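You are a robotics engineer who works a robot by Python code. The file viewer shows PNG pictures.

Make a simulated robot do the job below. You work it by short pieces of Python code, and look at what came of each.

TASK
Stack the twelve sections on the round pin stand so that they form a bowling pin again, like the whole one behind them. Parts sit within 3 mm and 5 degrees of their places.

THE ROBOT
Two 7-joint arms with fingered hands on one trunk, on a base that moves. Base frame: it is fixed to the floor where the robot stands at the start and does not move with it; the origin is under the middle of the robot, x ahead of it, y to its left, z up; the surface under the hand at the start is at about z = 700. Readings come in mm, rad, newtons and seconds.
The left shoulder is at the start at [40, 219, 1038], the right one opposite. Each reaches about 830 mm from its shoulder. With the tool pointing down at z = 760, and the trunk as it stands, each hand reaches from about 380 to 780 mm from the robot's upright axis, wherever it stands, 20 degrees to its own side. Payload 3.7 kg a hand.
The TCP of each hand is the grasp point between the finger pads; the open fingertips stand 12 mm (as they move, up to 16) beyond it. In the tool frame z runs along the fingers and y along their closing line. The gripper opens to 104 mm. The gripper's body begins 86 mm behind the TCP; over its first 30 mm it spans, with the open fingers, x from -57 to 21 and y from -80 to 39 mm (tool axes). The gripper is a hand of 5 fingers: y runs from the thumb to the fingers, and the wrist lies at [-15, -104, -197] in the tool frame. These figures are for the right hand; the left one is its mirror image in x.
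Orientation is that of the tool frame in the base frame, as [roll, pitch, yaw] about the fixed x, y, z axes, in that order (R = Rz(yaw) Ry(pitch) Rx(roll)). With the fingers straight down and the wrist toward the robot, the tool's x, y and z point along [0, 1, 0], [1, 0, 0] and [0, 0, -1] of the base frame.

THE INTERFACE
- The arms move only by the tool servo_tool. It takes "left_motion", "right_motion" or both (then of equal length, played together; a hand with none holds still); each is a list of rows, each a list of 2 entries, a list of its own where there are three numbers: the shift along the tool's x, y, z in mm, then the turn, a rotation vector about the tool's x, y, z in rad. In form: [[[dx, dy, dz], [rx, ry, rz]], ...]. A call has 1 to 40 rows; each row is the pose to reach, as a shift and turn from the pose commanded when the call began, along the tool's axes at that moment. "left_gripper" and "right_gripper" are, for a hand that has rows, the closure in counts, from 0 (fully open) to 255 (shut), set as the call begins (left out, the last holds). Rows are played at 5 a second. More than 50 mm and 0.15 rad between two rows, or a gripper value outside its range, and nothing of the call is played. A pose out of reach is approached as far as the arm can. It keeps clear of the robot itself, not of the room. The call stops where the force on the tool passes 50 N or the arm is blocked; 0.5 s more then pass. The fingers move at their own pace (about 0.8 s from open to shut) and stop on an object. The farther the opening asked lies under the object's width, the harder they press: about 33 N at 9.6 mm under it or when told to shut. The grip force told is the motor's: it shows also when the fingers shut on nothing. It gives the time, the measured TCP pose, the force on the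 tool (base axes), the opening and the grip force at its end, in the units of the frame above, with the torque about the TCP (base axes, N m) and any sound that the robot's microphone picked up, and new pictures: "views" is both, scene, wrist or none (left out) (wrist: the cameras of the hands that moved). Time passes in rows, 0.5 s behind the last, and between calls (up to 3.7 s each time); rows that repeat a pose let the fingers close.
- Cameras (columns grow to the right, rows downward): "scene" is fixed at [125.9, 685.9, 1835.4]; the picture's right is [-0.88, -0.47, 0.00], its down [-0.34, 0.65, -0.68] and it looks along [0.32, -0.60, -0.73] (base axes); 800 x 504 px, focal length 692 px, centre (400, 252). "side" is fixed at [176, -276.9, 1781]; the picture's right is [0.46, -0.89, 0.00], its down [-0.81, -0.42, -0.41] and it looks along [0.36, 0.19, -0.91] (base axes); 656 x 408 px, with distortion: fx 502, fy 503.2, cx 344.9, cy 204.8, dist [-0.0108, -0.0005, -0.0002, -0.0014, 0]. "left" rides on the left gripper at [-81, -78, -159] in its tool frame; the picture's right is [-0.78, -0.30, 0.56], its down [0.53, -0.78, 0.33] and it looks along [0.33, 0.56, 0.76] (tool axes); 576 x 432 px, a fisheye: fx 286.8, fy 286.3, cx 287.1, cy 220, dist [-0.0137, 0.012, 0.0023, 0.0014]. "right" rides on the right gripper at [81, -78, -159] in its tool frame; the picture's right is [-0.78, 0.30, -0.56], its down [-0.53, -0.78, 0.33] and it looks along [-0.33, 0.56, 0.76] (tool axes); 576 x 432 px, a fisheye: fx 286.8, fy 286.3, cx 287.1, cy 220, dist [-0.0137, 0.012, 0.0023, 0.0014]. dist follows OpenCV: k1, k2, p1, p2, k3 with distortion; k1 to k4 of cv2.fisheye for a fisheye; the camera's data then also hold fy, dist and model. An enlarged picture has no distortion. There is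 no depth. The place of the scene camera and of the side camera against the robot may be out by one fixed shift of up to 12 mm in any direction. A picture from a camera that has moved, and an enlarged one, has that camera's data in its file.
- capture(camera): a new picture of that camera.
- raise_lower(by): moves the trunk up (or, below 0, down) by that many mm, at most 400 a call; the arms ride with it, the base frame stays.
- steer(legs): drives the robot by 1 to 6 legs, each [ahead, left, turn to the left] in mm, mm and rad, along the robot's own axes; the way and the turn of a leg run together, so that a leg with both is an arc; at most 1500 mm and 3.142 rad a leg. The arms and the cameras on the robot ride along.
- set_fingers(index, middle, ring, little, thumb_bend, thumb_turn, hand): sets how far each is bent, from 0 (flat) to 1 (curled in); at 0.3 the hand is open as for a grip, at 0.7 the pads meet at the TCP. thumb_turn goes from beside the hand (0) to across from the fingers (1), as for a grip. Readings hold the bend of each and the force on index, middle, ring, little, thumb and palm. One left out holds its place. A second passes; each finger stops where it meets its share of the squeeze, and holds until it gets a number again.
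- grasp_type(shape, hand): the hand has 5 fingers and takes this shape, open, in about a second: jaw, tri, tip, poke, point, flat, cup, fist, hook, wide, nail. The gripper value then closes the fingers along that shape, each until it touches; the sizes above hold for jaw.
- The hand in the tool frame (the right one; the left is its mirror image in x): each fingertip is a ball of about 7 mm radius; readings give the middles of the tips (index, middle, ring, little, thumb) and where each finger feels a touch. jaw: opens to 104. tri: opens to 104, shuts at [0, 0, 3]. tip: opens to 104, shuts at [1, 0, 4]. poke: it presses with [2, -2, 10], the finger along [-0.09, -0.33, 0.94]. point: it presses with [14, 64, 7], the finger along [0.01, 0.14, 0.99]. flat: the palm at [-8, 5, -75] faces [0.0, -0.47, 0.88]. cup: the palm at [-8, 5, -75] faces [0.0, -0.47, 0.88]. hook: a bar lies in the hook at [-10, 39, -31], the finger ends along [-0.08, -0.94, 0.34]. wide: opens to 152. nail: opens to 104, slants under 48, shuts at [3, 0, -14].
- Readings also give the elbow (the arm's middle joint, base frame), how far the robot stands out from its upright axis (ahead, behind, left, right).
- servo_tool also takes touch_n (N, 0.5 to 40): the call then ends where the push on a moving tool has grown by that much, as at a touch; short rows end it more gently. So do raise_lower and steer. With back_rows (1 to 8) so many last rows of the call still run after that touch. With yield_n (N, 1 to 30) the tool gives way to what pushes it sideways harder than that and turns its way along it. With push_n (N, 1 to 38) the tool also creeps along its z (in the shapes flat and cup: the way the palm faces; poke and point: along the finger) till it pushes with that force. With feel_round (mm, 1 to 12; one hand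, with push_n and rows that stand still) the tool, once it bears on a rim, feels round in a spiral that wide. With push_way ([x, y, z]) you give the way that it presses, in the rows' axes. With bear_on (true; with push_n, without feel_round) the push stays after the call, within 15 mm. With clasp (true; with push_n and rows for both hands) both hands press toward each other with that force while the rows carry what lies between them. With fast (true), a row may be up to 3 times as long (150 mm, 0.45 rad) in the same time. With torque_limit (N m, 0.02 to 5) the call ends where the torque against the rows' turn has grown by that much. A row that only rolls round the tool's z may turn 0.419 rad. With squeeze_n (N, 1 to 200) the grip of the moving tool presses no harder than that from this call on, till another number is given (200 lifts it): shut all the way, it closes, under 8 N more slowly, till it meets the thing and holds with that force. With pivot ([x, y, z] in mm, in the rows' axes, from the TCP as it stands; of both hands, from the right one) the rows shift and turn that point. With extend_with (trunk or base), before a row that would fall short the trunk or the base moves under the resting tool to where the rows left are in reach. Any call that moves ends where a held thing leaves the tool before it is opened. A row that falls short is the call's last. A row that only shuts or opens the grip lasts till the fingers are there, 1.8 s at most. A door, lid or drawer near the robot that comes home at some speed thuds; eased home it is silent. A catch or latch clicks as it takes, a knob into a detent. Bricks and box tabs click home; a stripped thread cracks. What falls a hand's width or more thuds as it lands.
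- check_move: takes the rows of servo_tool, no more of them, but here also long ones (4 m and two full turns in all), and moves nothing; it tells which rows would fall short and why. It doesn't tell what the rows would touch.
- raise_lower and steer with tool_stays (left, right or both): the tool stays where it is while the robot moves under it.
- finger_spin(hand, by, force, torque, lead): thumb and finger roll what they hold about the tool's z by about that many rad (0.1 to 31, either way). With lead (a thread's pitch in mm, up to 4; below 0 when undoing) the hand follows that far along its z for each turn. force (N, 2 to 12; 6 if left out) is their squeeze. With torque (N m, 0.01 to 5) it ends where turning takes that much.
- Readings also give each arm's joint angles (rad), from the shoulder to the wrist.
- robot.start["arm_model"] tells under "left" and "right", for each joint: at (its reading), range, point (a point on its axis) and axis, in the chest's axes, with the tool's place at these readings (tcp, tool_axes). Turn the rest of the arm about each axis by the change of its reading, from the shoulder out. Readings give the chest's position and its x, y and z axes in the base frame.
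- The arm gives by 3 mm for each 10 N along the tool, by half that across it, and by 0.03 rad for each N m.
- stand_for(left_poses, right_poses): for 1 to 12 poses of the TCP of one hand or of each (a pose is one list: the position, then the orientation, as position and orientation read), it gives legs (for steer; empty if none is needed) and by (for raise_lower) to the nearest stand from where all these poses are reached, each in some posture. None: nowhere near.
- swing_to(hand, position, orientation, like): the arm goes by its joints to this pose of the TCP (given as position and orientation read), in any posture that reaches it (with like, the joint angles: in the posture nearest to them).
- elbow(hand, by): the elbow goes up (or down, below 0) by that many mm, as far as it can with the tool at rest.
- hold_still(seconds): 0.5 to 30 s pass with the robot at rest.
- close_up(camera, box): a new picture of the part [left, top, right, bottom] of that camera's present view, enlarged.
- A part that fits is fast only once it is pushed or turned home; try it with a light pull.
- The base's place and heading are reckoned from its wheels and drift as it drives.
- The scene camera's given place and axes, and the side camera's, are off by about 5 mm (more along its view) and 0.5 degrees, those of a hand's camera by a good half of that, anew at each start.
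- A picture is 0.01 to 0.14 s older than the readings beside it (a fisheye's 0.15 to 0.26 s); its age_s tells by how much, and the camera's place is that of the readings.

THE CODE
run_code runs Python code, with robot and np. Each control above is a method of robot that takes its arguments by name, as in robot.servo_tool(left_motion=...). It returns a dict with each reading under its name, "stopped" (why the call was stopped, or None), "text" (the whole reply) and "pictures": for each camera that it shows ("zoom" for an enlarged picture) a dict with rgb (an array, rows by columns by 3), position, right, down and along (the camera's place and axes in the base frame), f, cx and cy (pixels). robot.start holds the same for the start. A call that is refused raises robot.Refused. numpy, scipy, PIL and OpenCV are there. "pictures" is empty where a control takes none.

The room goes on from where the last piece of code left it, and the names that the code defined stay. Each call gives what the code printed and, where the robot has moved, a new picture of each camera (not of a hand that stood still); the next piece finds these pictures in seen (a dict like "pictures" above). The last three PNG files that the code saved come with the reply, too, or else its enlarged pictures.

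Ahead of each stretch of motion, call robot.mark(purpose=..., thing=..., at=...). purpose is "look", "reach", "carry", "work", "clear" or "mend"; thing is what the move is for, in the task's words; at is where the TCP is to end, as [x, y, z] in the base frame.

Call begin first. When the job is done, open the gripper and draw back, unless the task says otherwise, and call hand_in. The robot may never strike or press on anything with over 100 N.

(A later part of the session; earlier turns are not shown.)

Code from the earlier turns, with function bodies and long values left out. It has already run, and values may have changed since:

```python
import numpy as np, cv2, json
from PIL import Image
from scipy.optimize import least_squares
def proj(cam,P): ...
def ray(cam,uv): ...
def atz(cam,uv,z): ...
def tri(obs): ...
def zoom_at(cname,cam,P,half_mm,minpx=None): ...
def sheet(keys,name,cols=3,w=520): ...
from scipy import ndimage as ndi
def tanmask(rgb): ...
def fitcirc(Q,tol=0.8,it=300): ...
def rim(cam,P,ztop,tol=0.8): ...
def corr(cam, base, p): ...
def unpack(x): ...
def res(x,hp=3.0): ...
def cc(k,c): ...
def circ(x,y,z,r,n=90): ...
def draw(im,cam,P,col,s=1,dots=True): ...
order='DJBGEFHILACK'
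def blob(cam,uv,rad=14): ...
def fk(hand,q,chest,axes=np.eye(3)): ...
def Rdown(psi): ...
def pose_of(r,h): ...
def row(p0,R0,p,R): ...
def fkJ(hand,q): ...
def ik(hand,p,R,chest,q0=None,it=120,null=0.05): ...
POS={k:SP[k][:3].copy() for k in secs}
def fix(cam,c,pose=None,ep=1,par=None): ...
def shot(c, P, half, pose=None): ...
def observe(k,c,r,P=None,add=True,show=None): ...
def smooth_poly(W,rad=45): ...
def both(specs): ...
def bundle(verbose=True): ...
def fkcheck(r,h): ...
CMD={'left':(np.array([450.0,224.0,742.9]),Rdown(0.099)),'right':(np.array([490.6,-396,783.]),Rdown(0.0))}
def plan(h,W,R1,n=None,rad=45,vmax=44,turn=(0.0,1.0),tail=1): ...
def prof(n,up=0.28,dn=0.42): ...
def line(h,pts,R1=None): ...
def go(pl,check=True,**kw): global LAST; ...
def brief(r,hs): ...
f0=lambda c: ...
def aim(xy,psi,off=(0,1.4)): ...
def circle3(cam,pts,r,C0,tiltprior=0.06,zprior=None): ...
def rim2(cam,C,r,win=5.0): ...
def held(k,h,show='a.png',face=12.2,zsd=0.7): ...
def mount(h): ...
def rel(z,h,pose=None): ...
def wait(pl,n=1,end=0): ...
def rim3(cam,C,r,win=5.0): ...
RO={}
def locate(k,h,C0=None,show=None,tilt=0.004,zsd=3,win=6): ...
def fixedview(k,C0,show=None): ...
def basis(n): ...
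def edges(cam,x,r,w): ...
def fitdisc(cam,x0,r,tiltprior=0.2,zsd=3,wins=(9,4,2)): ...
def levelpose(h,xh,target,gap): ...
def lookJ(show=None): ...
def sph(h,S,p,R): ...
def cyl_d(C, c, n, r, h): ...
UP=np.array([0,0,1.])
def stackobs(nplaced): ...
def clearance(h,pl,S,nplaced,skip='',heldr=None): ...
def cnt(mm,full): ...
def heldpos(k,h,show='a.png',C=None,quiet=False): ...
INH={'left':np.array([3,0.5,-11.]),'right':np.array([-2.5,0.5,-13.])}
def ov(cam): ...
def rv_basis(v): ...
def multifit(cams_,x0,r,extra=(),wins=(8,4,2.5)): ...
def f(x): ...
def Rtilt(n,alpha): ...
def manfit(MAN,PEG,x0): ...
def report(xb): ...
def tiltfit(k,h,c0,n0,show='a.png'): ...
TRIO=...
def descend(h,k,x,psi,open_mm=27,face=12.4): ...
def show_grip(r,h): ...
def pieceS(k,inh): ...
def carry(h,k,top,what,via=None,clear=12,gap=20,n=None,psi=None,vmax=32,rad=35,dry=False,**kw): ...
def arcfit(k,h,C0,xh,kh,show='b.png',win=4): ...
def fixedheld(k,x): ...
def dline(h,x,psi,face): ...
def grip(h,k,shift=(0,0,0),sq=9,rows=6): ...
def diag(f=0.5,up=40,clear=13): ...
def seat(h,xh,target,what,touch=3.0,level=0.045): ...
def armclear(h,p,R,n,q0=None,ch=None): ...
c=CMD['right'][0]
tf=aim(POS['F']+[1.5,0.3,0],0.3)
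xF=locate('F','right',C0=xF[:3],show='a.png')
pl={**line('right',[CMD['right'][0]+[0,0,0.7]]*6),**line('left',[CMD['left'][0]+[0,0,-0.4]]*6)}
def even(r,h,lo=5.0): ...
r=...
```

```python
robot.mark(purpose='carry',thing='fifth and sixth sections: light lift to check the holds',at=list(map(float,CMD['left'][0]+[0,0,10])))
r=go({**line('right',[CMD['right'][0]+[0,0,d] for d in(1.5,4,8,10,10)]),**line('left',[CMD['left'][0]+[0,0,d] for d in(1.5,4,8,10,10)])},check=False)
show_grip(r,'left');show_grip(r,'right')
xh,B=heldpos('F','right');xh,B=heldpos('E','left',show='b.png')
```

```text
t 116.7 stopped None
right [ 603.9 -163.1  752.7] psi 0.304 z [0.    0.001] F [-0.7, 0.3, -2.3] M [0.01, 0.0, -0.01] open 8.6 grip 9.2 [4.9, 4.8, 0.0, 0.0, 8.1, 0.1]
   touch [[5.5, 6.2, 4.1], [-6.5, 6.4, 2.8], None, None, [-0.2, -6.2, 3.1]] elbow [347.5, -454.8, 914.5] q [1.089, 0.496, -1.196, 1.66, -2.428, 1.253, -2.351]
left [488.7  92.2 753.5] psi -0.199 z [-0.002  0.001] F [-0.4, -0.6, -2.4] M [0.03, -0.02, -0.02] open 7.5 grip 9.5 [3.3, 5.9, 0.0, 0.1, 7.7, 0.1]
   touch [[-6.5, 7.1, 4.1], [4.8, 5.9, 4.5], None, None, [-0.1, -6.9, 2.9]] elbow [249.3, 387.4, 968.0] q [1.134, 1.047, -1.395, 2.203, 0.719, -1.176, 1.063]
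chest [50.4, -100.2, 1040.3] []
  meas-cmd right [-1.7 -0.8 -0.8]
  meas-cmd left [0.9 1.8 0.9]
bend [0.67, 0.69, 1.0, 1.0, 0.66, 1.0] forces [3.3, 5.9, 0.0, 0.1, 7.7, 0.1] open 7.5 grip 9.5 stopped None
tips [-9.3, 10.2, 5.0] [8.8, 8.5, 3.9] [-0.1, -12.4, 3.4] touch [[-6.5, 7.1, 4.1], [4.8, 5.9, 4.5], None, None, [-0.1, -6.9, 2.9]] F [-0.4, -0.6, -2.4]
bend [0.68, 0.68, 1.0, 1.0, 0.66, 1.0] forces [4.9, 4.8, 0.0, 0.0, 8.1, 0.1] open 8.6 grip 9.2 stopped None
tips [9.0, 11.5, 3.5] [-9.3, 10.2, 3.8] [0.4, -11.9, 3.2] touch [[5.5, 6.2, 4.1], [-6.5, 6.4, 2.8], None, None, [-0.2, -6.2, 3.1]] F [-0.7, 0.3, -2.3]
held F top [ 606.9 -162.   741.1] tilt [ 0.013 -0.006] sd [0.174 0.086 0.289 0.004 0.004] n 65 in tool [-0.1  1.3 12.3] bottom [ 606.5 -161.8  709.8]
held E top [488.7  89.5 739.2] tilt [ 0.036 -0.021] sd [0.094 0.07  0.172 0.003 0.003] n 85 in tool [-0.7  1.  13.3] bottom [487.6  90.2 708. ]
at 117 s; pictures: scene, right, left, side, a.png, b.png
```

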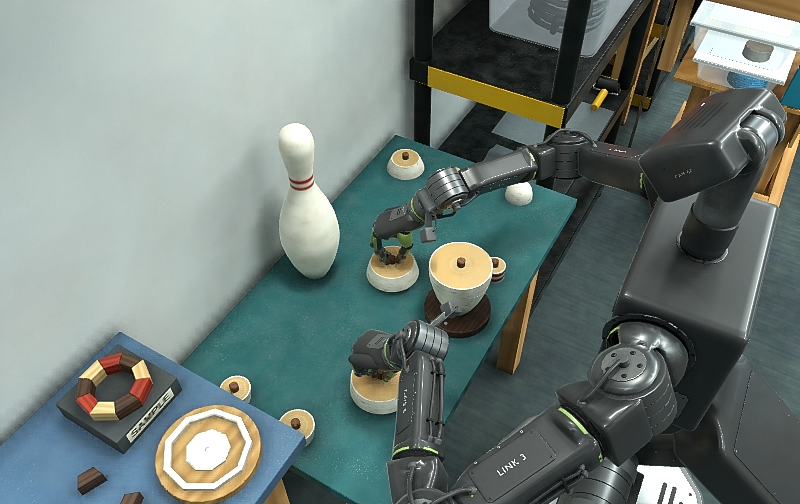

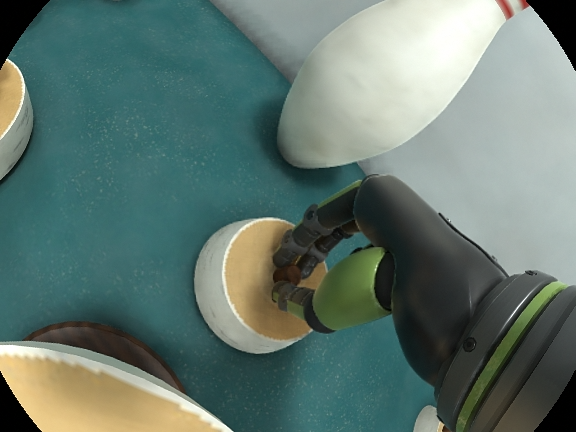

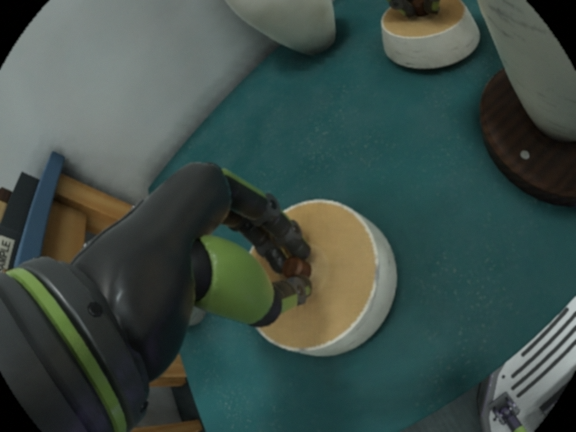

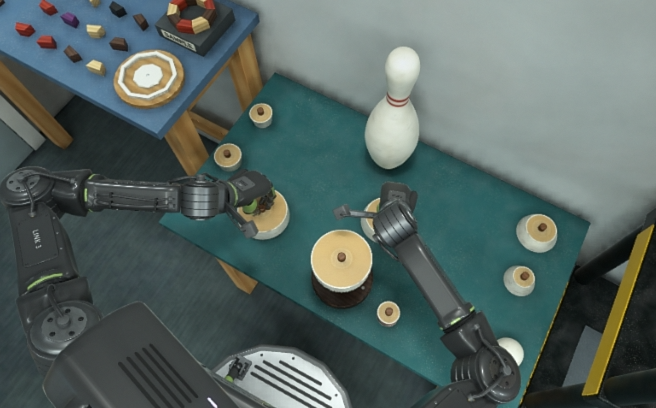

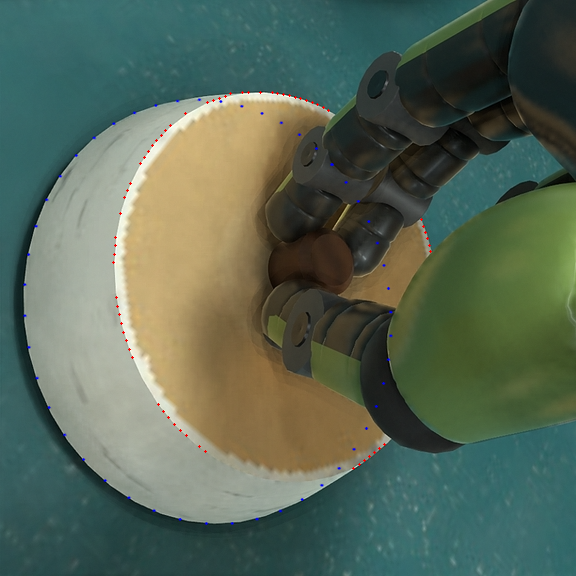

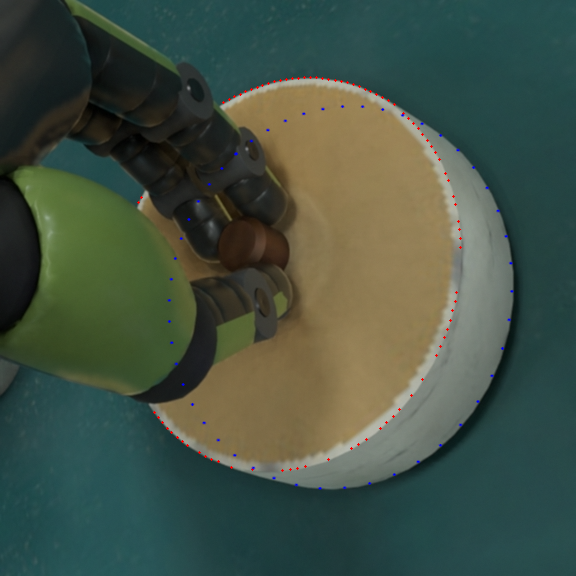

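```python
def pad(p,n):
    k=n-len(p['rows']);p['rows']=p['rows']+[p['rows'][-1]]*k;p['P']=np.vstack([p['P']]+[p['P'][-1:]]*k);p['R']=p['R']+[p['R'][-1]]*k;return p
def between(pl,SL,SR):
    d=[]
    for i in range(len(pl['left']['P'])):
        A,ra=sph('left',SL,pl['left']['P'][i],pl['left']['R'][i]);Bc,rb=sph('right',SR,pl['right']['P'][i],pl['right']['R'][i])
        d.append(round((np.linalg.norm(A[:,None]-Bc[None],axis=2)-ra[:,None]-rb[None]).min()))
    print('between hands',min(d))
TOP=np.array([442.0,-136.5,844.0]);TL=TOP+[-1.2,-1.0,-1.2]
pl=carry('left','E',TL,'',via=lambda c,t:[c+[0,0,60],np.r_[c[:2]+0.25*(t[:2]-c[:2]),t[2]+13],t+[0,0,13]],dry=True)
cr_=CMD['right'][0]
pl['right']=pad(plan('right',[[606,-185,763],[595,-325,763]],Rdown(0.3),rad=15,vmax=28),len(pl['left']['rows']))
clearance('right',pl['right'],TRIO+pieceS('F',INH['right']),4,skip='FE');between(pl,TRIO+pieceS('E',INH['left']),TRIO+pieceS('F',INH['right']))
robot.mark(purpose='carry',thing='fifth section onto the stack (right hand brings the sixth round the stack)',at=list(map(float,pl['left']['P'][-1]-[0,0,20])))
r=go(pl)
xh,B=heldpos('E','left')
xt=arcfit('G','left',TL,xh,'E')
P=fixedheld('E',xh+[1.2,1,1.2,0,0]);heldpos('F','right',show=None)
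```

```text
left 17 rows; clearance {'stack': (4, 16), 'C': (85, 1), 'L': (131, 16), 'F': (141, 16), 'blue': (142, 0)}
right 17 rows; clearance {'stack': (43, 0), 'pin': (44, 0), 'I': (74, 8), 'L': (106, 5), 'H': (116, 8)}
between hands 66
t 121.0 stopped None
left [ 443.6 -136.5  909.6] psi -0.448 z [-0.001  0.002] F [0.6, -0.4, -1.2] M [0.0, -0.03, -0.01] open 7.5 grip 9.6 [5.2, 6.8, 0.0, 0.0, 7.9, 0.1]
   touch [[-4.9, 6.9, 3.5], [5.4, 6.9, 5.1], None, None, [-0.4, -7.5, 3.0]] elbow [391.1, 205.7, 1038.7] q [1.548, 0.337, -1.312, 2.115, 1.058, -1.613, 1.251]
right [ 594.  -324.6  762.9] psi 0.302 z [-0.008 -0.001] F [0.8, -0.1, -1.0] M [-0.01, 0.0, -0.02] open 8.2 grip 9.2 [5.1, 4.7, 0.1, 0.1, 7.8, 0.1]
   touch [[4.8, 5.8, 4.2], [-6.0, 6.4, 4.3], None, None, [-0.6, -7.2, 3.5]] elbow [275.7, -558.9, 944.5] q [1.047, 0.913, -1.117, 1.763, -2.18, 1.087, -2.611]
chest [52.2, -102.6, 1041.1] []
  meas-cmd left [ 3.4 -0.1  2.2]
  meas-cmd right [-1.   0.4 -0.1]
held E top [ 440.4 -137.7  893.8] tilt [ 0.038 -0.032] sd [0.101 0.07  0.19  0.003 0.004] n 77 in tool [-1.1  0.8 13.6] bottom [ 439.2 -136.8  862.6]
arc G [ 436.  -138.4] at z 842.8 n 20 58
side E [ 443.3 -136.7] at z 895.0 dia err -2.4 n 33
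scene E [ 444.6 -140.3] at z 895.0 dia err 0.7 n 29
both [ 442.9 -137.2  898.4]
held F top [ 596.4 -324.6  750.5] tilt [ 0.023 -0.012] sd [0.183 0.087 0.301 0.004 0.004] n 60 in tool [-0.   1.5 12.5] bottom [ 595.7 -324.2  719.2]
at 121 s; pictures: scene, right, left, side, a.png, b.png
```

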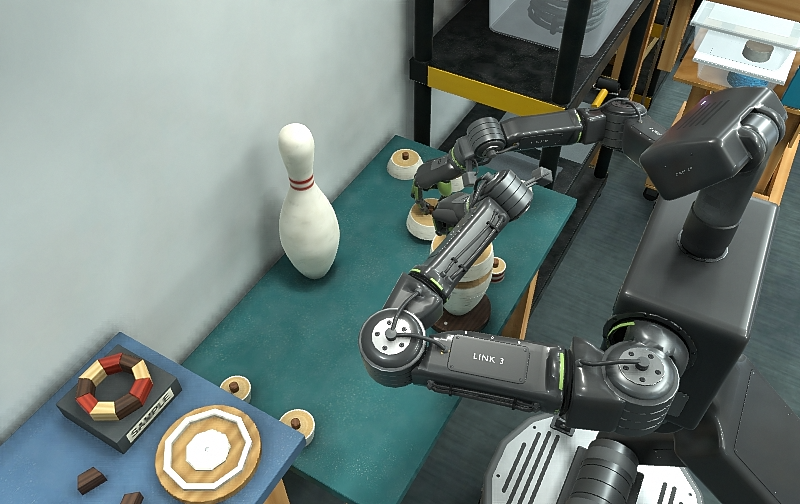

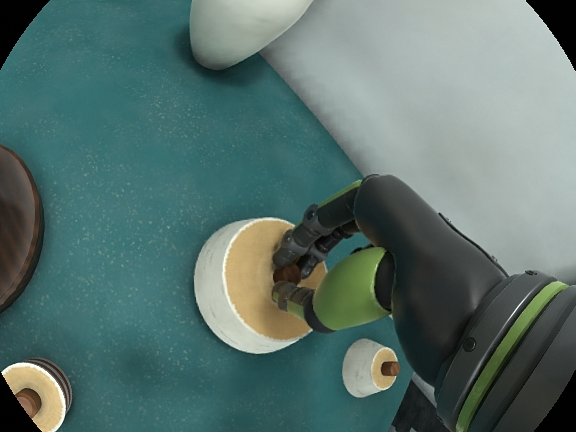

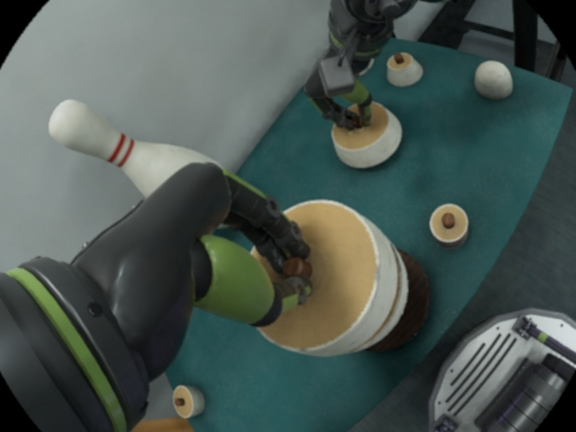

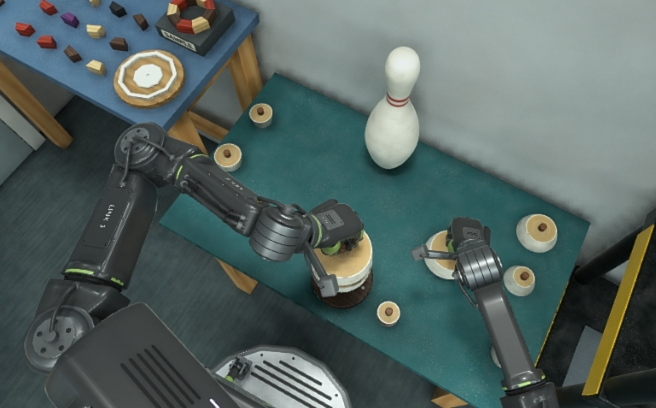

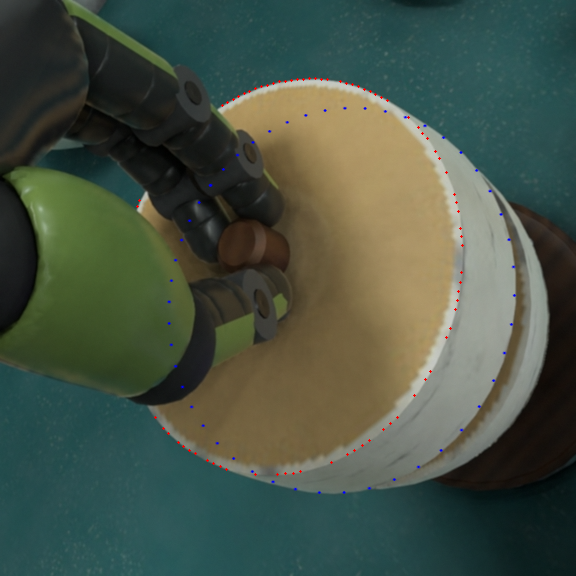

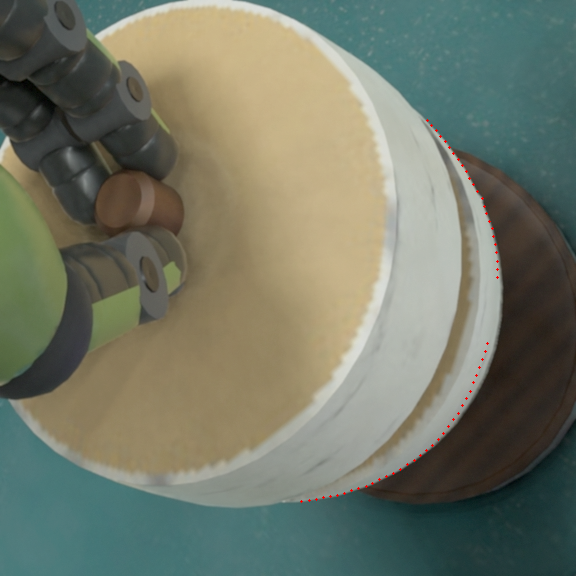

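```python
def inneredge(cam,C,r,angles,w,hull=None,n=UP):
    rgb=cam['rgb'].astype(np.float32);H,W=rgb.shape[:2]
    G=cv2.GaussianBlur((rgb[...,2]+3)/(rgb[...,0]+3),(0,0),1.2);pts=[]
    e1,e2,n=basis(n[:2]/n[2])
    for t in angles:
        rs=np.arange(r-w,r+w,0.05);u=proj(cam,C+np.outer(rs,np.cos(t)*e1+np.sin(t)*e2))
        if u.min()<1 or u[:,0].max()>W-2 or u[:,1].max()>H-2:continue
        v=ndi.map_coordinates(G,[u[:,1],u[:,0]],order=1);R_=ndi.map_coordinates(rgb[...,0],[u[:,1],u[:,0]],order=1)
        for j in range(len(v)-16,14,-1):
            if v[j-12]<0.72 and v[j+14]>0.85 and R_[j-12]>45:
                m=(v[j-12]+v[j+14])/2
                if v[j]<=m<v[j+1]:
                    if hull is None or cv2.pointPolygonTest(hull,tuple(map(float,u[j])),True)<-4:pts.append(u[j])
                    break
    return np.array(pts)
def arcfit(k,h,C0,xh,kh,show='b.png',RW=1.9):
    p,R=CMD[h];C0=np.array(C0,float);cam=rel(shot(h,C0+[0,0,8],RO[k]+14,(p,R)),h)
    e1,e2,n=basis(xh[3:]);a=np.linspace(0,2*np.pi,60);rg=np.outer(np.cos(a),e1)+np.outer(np.sin(a),e2)
    rt=RO.get(kh,20);rb=RO[k]
    hull=cv2.convexHull(proj(cam,np.vstack([xh[:3]+rt*rg,xh[:3]-31.3*n+rb*rg])).astype(np.float32))
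    if kh in RO:
        q=inneredge(cam,xh[:3],rt-2,np.linspace(0,6.28,120),2.5,n=n)
        if len(q)>15:
            d=ray(cam,q);Q=cam['position']+d*(((xh[:3]-cam['position'])@n)/(d@n))[:,None];RW=rt-np.median(np.linalg.norm(Q-xh[:3],axis=1))
    c=C0[:2].copy()
    for w in(5,2.5):
        pts=inneredge(cam,np.r_[c,C0[2]],rb-RW,np.linspace(0,6.28,260),w,hull)
        if len(pts)<10:print('no arc');return None
        Q=atz(cam,pts,C0[2])[:,:2];s=least_squares(lambda c:(np.linalg.norm(Q-c,axis=1)-(rb-RW))/0.3,c,loss='cauchy');c=s.x
    print('arc',k,c.round(1),'at z',C0[2].round(1),'rim width',round(RW,2),'n',int((np.abs(s.fun)<2).sum()),len(pts),'sd',np.sqrt(np.diag(np.linalg.inv(s.jac.T@s.jac))).round(2))
    if show:
        im=np.clip(255*(cam['rgb']/255.)**0.7,0,255).astype(np.uint8)
        for u in pts:cv2.circle(im,(int(u[0]),int(u[1])),1,(255,0,0),-1)
        draw(im,cam,circ(*c,C0[2],rb,70),(0,0,255));Image.fromarray(im).save(show)
    return np.r_[c,C0[2]]
xt=arcfit('G','left',[440,-137.3,841.6],xh,'E')
```

```text
arc G [ 439.5 -136.4] at z 841.6 rim width 2.06 n 53 54 sd [0.07 0.15]
at 121 s; pictures: b.png
```

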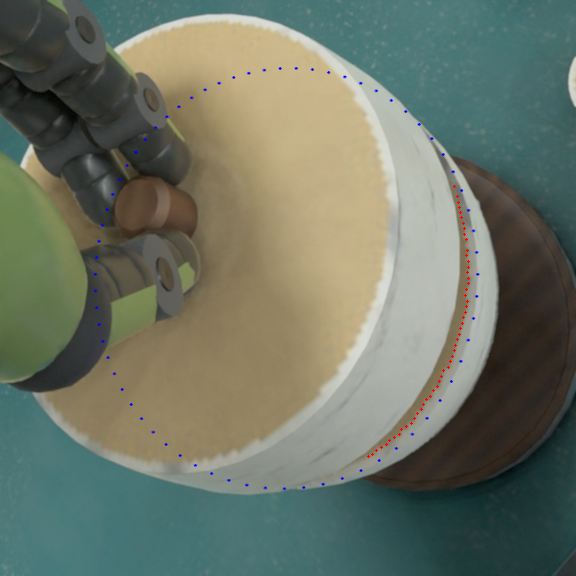

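```python
ok=seat('left',xh,[439.5,-136.7,841.6],'fifth section onto the peg of the fourth',touch=3.5);print(ok)
xh,B=heldpos('E','left');P=fixedheld('E',np.array([442,-136.6,875.3,0,0]))
for k in'AC':
  for ps in(0.15,0.35,0.55):
    print(k,ps);P=np.r_[POS[k][:2],743];clearance('left',dict(P=[P],R=[Rdown(ps)]),TRIO,9,skip=k);armclear('left',P,Rdown(ps),9)
```

```text
gap 21.0 shift of hole [0.3 0.1]
t 124.0 stopped stopped in row 12 (left hand): the force on the tool changed by as much as was asked; the commanded pose now lies on the row's line, as far along as the tool got
left [ 441.2 -134.5  888.2] psi -0.448 z [ 0.031 -0.025] F [0.5, -0.5, -2.3] M [0.01, 0.0, -0.04] open 7.9 grip 9.6 [5.3, 7.0, 0.0, 0.0, 8.5, 0.0]
   touch [[-4.9, 7.0, 3.5], [5.3, 6.1, 6.3], None, None, [-0.5, -7.4, 3.3]] elbow [391.4, 210.7, 1026.8] q [1.525, 0.361, -1.36, 2.166, 0.977, -1.574, 1.293]
chest [50.4, -100.9, 1036.6] []
  meas-cmd left [2.4 0.4 0. ]
came down 21.4 of 21.0
True
held E top [ 439.4 -136.8  874.7] tilt [-0.004  0.003] sd [0.099 0.064 0.168 0.003 0.003] n 85 in tool [-1.2  0.8 13.5] bottom [ 439.5 -136.9  843.4]
side E [ 441.8 -136.6] at z 875.3 dia err -0.1 n 55
scene E [ 441.9 -137.8] at z 875.3 dia err -0.2 n 26
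both [ 441.5 -136.8  876.5]
A 0.15
left 1 rows; clearance {'blue': (8, 0), 'C': (65, 0), 'wall': (89, 0), 'pin': (173, 0), 'stack': (263, 0)}
  ik err 0 margin 1.06 j 4 elbow [330. 317. 973.] arm-stack 302 [('blue', 1), ('rack', 840)]
A 0.35
left 1 rows; clearance {'blue': (10, 0), 'C': (68, 0), 'wall': (91, 0), 'pin': (155, 0), 'stack': (266, 0)}
  ik err 0 margin 0.98 j 6 elbow [337. 309. 974.] arm-stack 285 [('blue', 12), ('rack', 821)]
A 0.55
left 1 rows; clearance {'blue': (9, 0), 'C': (74, 0), 'wall': (95, 0), 'pin': (142, 0), 'stack': (259, 0)}
  ik err 0 margin 0.87 j 6 elbow [346. 297. 976.] arm-stack 270 [('blue', 22), ('rack', 802)]
C 0.15
left 1 rows; clearance {'blue': (2, 0), 'A': (62, 0), 'stack': (210, 0), 'wall': (228, 0), 'pin': (261, 0)}
  ik err 0 margin 0.72 j 4 elbow [228. 401. 988.] arm-stack 302 [('blue', 23), ('rack', 859)]
C 0.35
left 1 rows; clearance {'blue': (2, 0), 'A': (65, 0), 'stack': (205, 0), 'wall': (230, 0), 'pin': (240, 0)}
  ik err 0 margin 0.7 j 4 elbow [240. 395. 987.] arm-stack 283 [('blue', 31), ('rack', 841)]
C 0.55
left 1 rows; clearance {'blue': (1, 0), 'A': (70, 0), 'stack': (206, 0), 'pin': (220, 0), 'wall': (234, 0)}
  ik err 0 margin 0.71 j 4 elbow [256. 386. 989.] arm-stack 265 [('blue', 40), ('rack', 822)]
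at 124 s; pictures: scene, left, side, a.png
```

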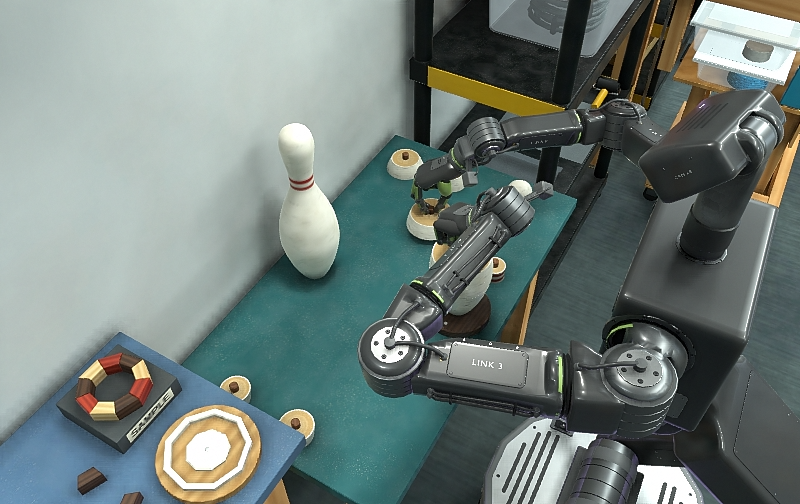

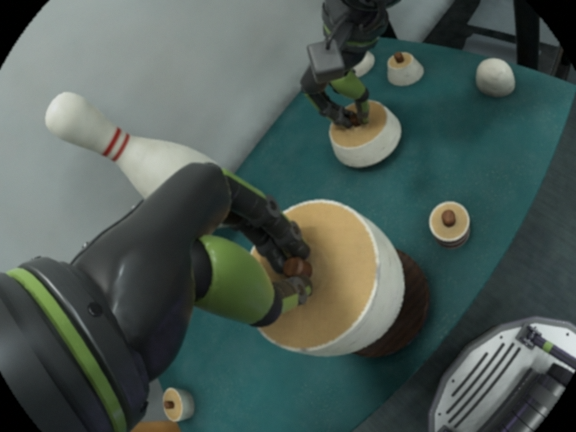

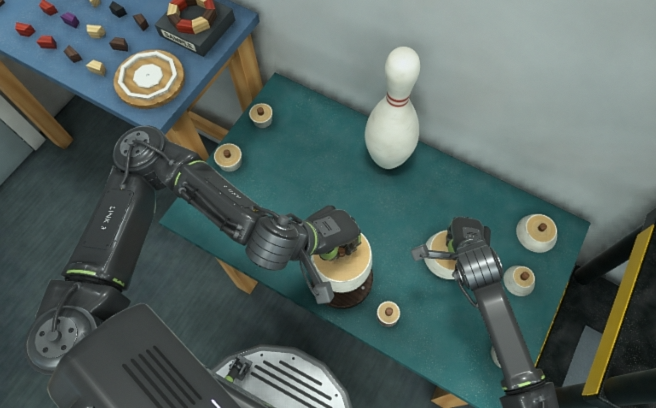

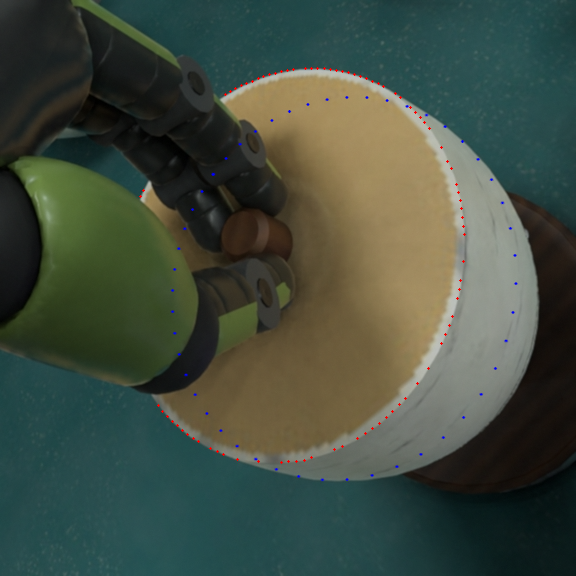

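```python
TOP=np.array([441.7,-136.7,875.8]);TR=TOP+[0.9,0.7,0.3]
pr=carry('right','F',TR,'',via=lambda c,t:[c+[0,0,70],np.r_[c[:2]+0.3*(t[:2]-c[:2]),t[2]+13],t+[0,0,13]],dry=True)
c=CMD['left'][0];n=len(pr['right']['rows'])
pl={'left':plan('left',[[c[0],c[1],920],[520,0,905],[695,175,815]],Rdown(0.35),rad=35,turn=(0.1,0.95))}
print(len(pl['left']['rows']),n);pl=wait(pl);n=max(n,len(pl['left']['rows']))
if n>len(pr['right']['rows']):pr=carry('right','F',TR,'',via=lambda c,t:[c+[0,0,70],np.r_[c[:2]+0.3*(t[:2]-c[:2]),t[2]+13],t+[0,0,13]],dry=True,n=n)
pl['left']=pad(pl['left'],n);pl.update(pr)
clearance('left',dict(P=pl['left']['P'][3:],R=pl['left']['R'][3:]),TRIO,5,skip='F');between(pl,TRIO,TRIO+pieceS('F',INH['right']))
robot.mark(purpose='carry',thing='sixth section onto the stack (left hand lets go of the fifth and draws off)',at=list(map(float,pl['right']['P'][-1]-[0,0,20])))
r=go(pl,left_gripper=cnt(34,104))
xh,B=heldpos('F','right')
xt=arcfit('E','right',TR,xh,'F')
P=fixedheld('F',xh-[0.9,0.7,0.3,0,0])
```

```text
right 18 rows; clearance {'stack': (7, 17), 'I': (74, 0), 'L': (113, 1), 'H': (116, 0), 'K': (149, 1)}
15 18
left 15 rows; clearance {'stack': (27, 1), 'blue': (64, 12), 'A': (65, 14), 'C': (111, 12), 'wall': (112, 14)}
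between hands 71
t 128.9 stopped None
left [697.5 176.6 817.7] psi 0.351 z [-0.003  0.004] F [-0.1, 1.0, -0.2] M [0.05, 0.01, 0.02] open 34.7 grip 0.0 [0.0, 0.1, 0.0, 0.0, 0.1, 0.1]
   touch None elbow [338.8, 305.1, 993.7] q [1.398, 0.684, -1.344, 1.323, 0.871, -1.29, 1.018]
right [ 442.4 -137.4  942.5] psi 0.451 z [-0.01  -0.001] F [-0.1, 0.8, -2.3] M [0.01, -0.02, -0.01] open 8.0 grip 9.7 [6.7, 6.5, 0.0, 0.0, 8.2, 0.1]
   touch [[5.1, 6.3, 3.9], [-5.0, 7.0, 4.3], None, None, [0.3, -7.2, 3.4]] elbow [372.1, -467.0, 1023.1] q [1.494, 0.539, -1.087, 2.213, -1.958, 1.705, -2.053]
chest [50.0, -99.4, 1036.9] []
  meas-cmd left [2.5 1.6 2.7]
  meas-cmd right [ 1.1 -0.8  2.6]
held F top [ 442.2 -135.6  927.2] tilt [ 0.028 -0.014] sd [0.222 0.075 0.299 0.004 0.005] n 55 in tool [ 0.5  1.3 12.7] bottom [ 441.3 -135.2  896. ]
arc E [ 439.8 -134.7] at z 876.1 rim width 2.1 n 69 69 sd [0.07 0.09]
scene F [ 446.  -139.8] at z 926.9 dia err 0.8 n 55
at 129 s; pictures: scene, right, left, side, a.png, b.png
```

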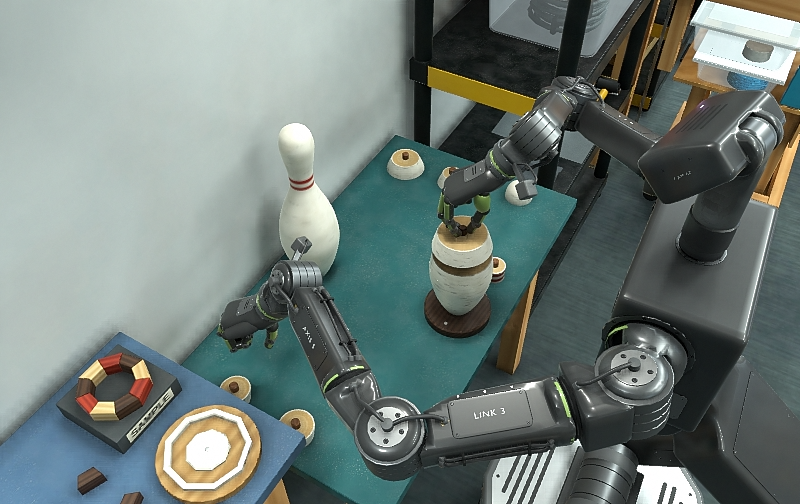

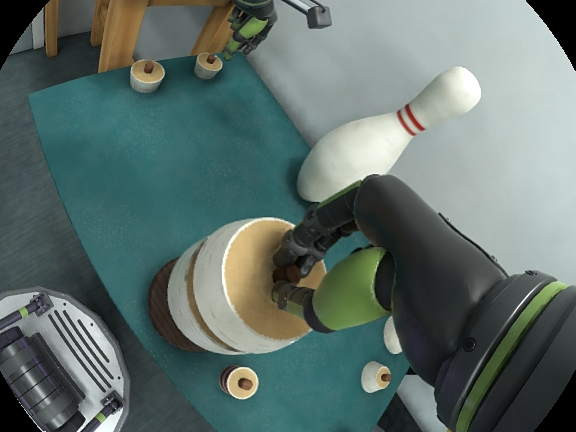

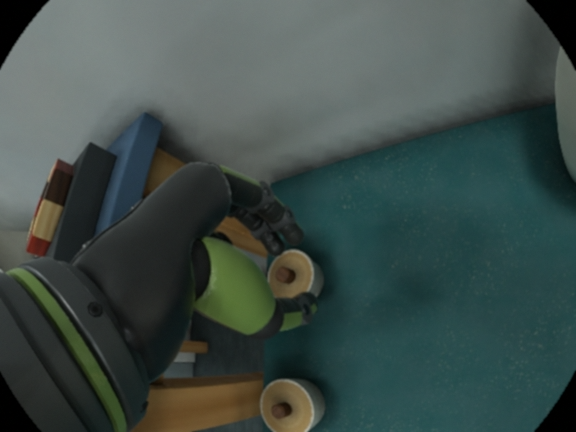

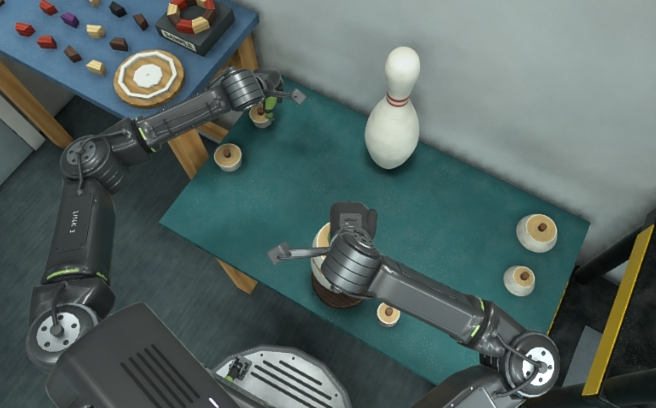

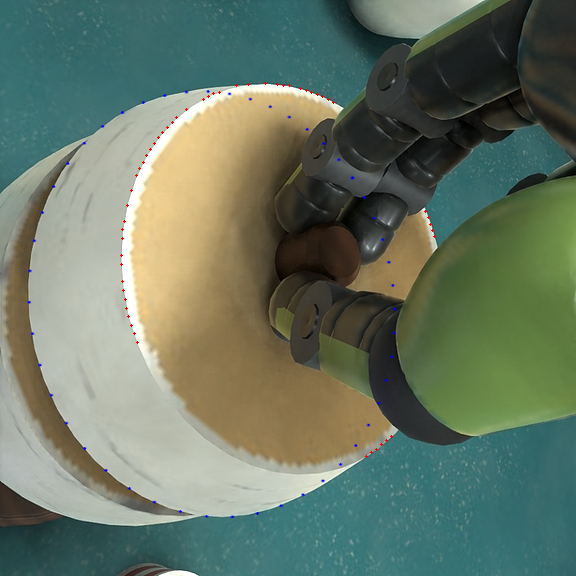

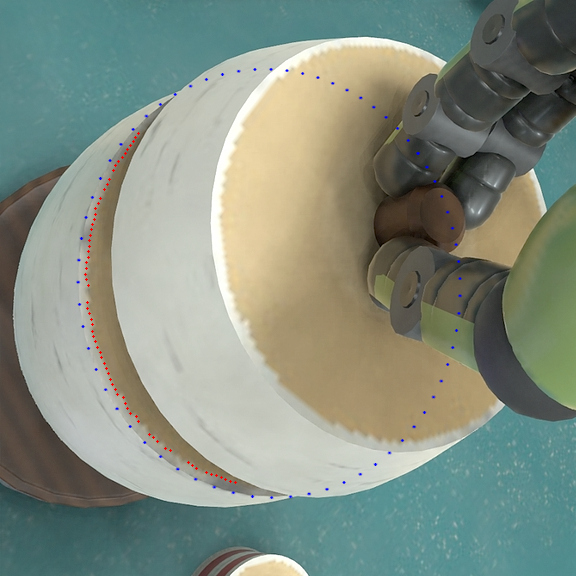

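```python
ok=seat('right',xh,[439.9,-134.8,874.8],'sixth section onto the peg of the fifth',touch=3.2);print(ok)
xh,B=heldpos('F','right');P=fixedheld('F',np.array([441.8,-136.6,907.5,0,0]))
for k,pss in(('H',(-0.35,-0.2,0.0)),('I',(-0.3,-0.1,0.1)),('L',(-0.3,0,0.3,0.6))):
  for ps in pss:
    print(k,ps);P=np.r_[POS[k][:2],743];nn=order.index(k);clearance('right',dict(P=[P],R=[Rdown(ps)]),TRIO,nn,skip=k);armclear('right',P,Rdown(ps),nn)
```

```text
gap 21.2 shift of hole [-1.4  0.4]
t 131.9 stopped stopped in row 13 (right hand): the force on the tool changed by as much as was asked; the commanded pose now lies on the row's line, as far along as the tool got
right [ 439.7 -136.2  920.9] psi 0.451 z [-0.01  -0.001] F [1.5, -0.5, -1.4] M [0.02, -0.05, 0.03] open 8.0 grip 9.6 [6.9, 6.7, 0.0, 0.1, 8.6, 0.1]
   touch [[5.2, 6.5, 3.9], [-5.1, 7.4, 4.7], None, None, [0.5, -7.2, 3.4]] elbow [368.6, -469.4, 1014.8] q [1.452, 0.548, -1.124, 2.246, -2.012, 1.682, -2.032]
chest [49.9, -99.3, 1036.9] []
  meas-cmd right [-0.2  0.   0. ]
came down 21.6 of 21.2
True
held F top [ 441.  -135.4  908.2] tilt [-0.007 -0.006] sd [0.246 0.087 0.348 0.004 0.006] n 43 in tool [ 0.2  1.3 12.7] bottom [ 441.2 -135.2  877. ]
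scene F [ 441.6 -136.7] at z 907.5 dia err -0.1 n 84
H -0.35
right 1 rows; clearance {'I': (54, 0), 'wall': (63, 0), 'rack': (95, 0), 'K': (204, 0), 'pin': (205, 0)}
  ik err 0 margin 0.56 j 7 elbow [ 354. -490.  996.] arm-stack 247 [('blue', 720), ('rack', 88)]
H -0.2
right 1 rows; clearance {'I': (52, 0), 'wall': (61, 0), 'rack': (95, 0), 'K': (200, 0), 'pin': (216, 0)}
  ik err 0 margin 0.33 j 7 elbow [ 352. -495.  999.] arm-stack 256 [('blue', 734), ('rack', 84)]
H 0.0
right 1 rows; clearance {'I': (50, 0), 'wall': (60, 0), 'rack': (79, 0), 'K': (200, 0), 'pin': (234, 0)}
  ik err 3 margin 0.0 j 7 elbow [ 351. -494.  995.] arm-stack 254 [('blue', 740), ('rack', 85)]
I -0.3
right 1 rows; clearance {'rack': (93, 0), 'K': (96, 0), 'wall': (187, 0), 'stack': (193, 0), 'L': (215, 0)}
  ik err 0 margin 0.61 j 5 elbow [ 251. -589.  992.] arm-stack 252 [('blue', 741), ('rack', 61)]
I -0.1
right 1 rows; clearance {'rack': (87, 0), 'K': (92, 0), 'wall': (185, 0), 'stack': (196, 0), 'L': (211, 0)}
  ik err 0 margin 0.58 j 7 elbow [ 244. -594.  997.] arm-stack 270 [('blue', 760), ('rack', 52)]
I 0.1
right 1 rows; clearance {'rack': (67, 0), 'K': (90, 0), 'wall': (184, 0), 'stack': (205, 0), 'L': (212, 0)}
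  ik err 0 margin 0.27 j 7 elbow [ 245. -595. 1015.] arm-stack 288 [('blue', 778), ('rack', 41)]
L -0.3
right 1 rows; clearance {'stack': (-2, 0), 'K': (175, 0), 'pin': (270, 0), 'rack': (319, 0), 'wall': (391, 0)}
  ik err 0 margin 0.09 j 4 elbow [ 335. -521. 1036.] arm-stack 101 [('blue', 565), ('rack', 66)]
L 0
right 1 rows; clearance {'stack': (30, 0), 'K': (174, 0), 'pin': (261, 0), 'rack': (313, 0), 'wall': (389, 0)}
  ik err 0 margin 0.06 j 4 elbow [ 286. -564.  991.] arm-stack 128 [('blue', 598), ('rack', 68)]
L 0.3
right 1 rows; clearance {'stack': (34, 0), 'K': (177, 0), 'pin': (257, 0), 'rack': (282, 0), 'wall': (388, 0)}
  ik err 0 margin 0.08 j 4 elbow [ 238. -588.  957.] arm-stack 150 [('blue', 626), ('rack', 101)]
L 0.6
right 1 rows; clearance {'stack': (21, 0), 'K': (185, 0), 'rack': (253, 0), 'pin': (255, 0), 'wall': (391, 0)}
  ik err 0 margin 0.14 j 4 elbow [ 221. -600.  972.] arm-stack 165 [('blue', 646), ('rack', 114)]
at 132 s; pictures: scene, right, side, a.png
```

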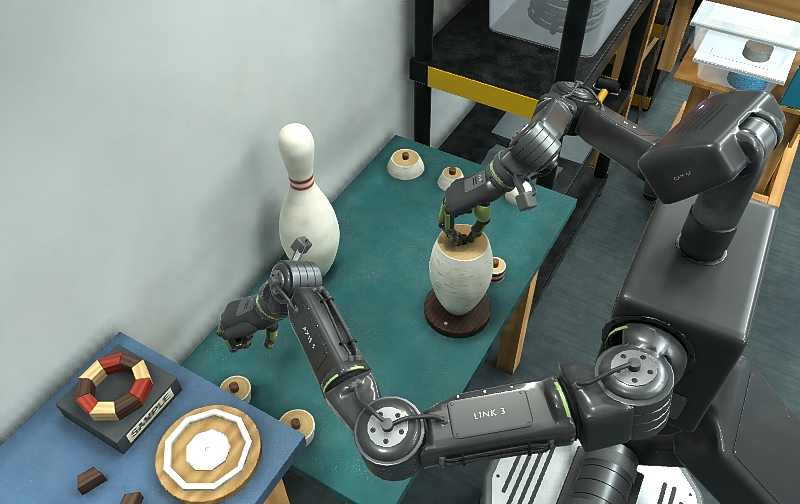

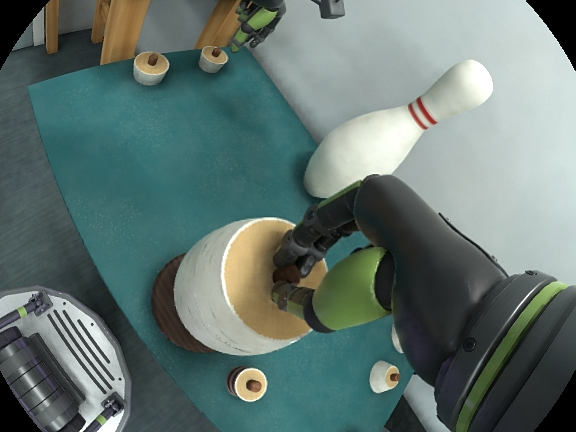

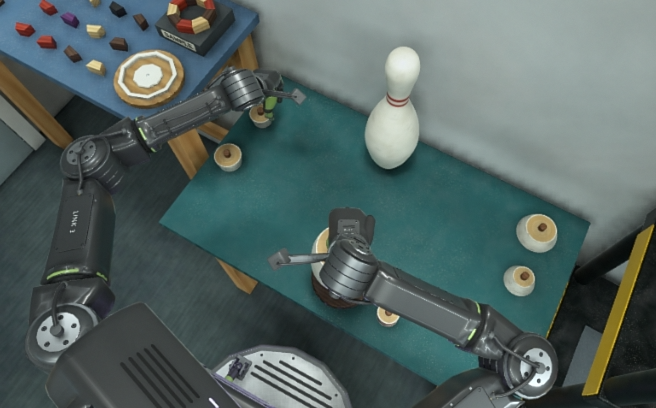

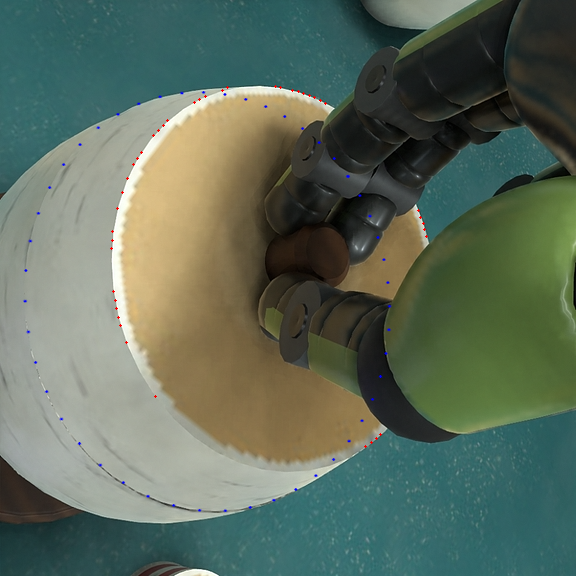

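```python
def reach(h,k,psi,what,nplaced,via=None,z=759,off=(0,0),vmax=44,rad=45,turn=(0.1,0.9),up=30,dry=False,**kw):
    c=CMD[h][0];t=aim(POS[k][:2]+off,psi,(0,0.7))
    W=via(c,t) if via else [c+[0,0,up],np.r_[c[:2]+0.3*(t-c[:2]),c[2]+up],[t[0],t[1],z+60]]
    pl=wait({h:plan(h,W+[[t[0],t[1],z]],Rdown(psi),rad=rad,turn=turn,vmax=vmax)})
    clearance(h,dict(P=pl[h]['P'][4:],R=pl[h]['R'][4:]),TRIO,nplaced,skip=k)
    if dry:return pl
    robot.mark(purpose='reach',thing=what,at=[float(t[0]),float(t[1]),z-16])
    return go(pl,**{h+'_gripper':cnt(34,104)},**kw)
r=reach('right','H',-0.3,'seventh section (after letting go of the sixth)',6,off=(1,-1))
P=fixedheld('F',np.array([441.8,-136.6,907.3,0,0]))
xH=locate('H','right',show='a.png')
```

```text
right 16 rows; clearance {'stack': (32, 0), 'I': (61, 15), 'wall': (62, 15), 'rack': (94, 15), 'pin': (165, 3)}
t 137.4 stopped None
right [ 743.4 -485.4  756.3] psi -0.295 z [-0.007  0.001] F [0.6, 0.1, -0.3] M [-0.02, -0.01, -0.02] open 34.7 grip 0.1 [0.0, 0.0, 0.0, 0.1, 0.0, 0.0]
   touch None elbow [348.9, -490.8, 966.5] q [1.262, 0.637, -1.152, 0.826, -2.213, 0.993, -2.618]
chest [52.1, -100.5, 1037.3] []
  meas-cmd right [-1.1  0.5 -2.7]
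side F [ 441.6 -136. ] at z 907.3 dia err -0.1 n 67
scene F [ 441.7 -136.9] at z 907.3 dia err -0.0 n 87
both [ 441.4 -136.1  908.1]
H right at [ 745.7 -484.9  733. ] tilt [-0.005 -0.   ] sd [0.14 0.18 0.34] | flat [ 746.2 -485.8] 0.6 n 60 | in tool [ 1.4  0.9 26. ] | camdata-cmd [-1.  -1.5 -2.3]
at 137 s; pictures: scene, right, side, a.png
```

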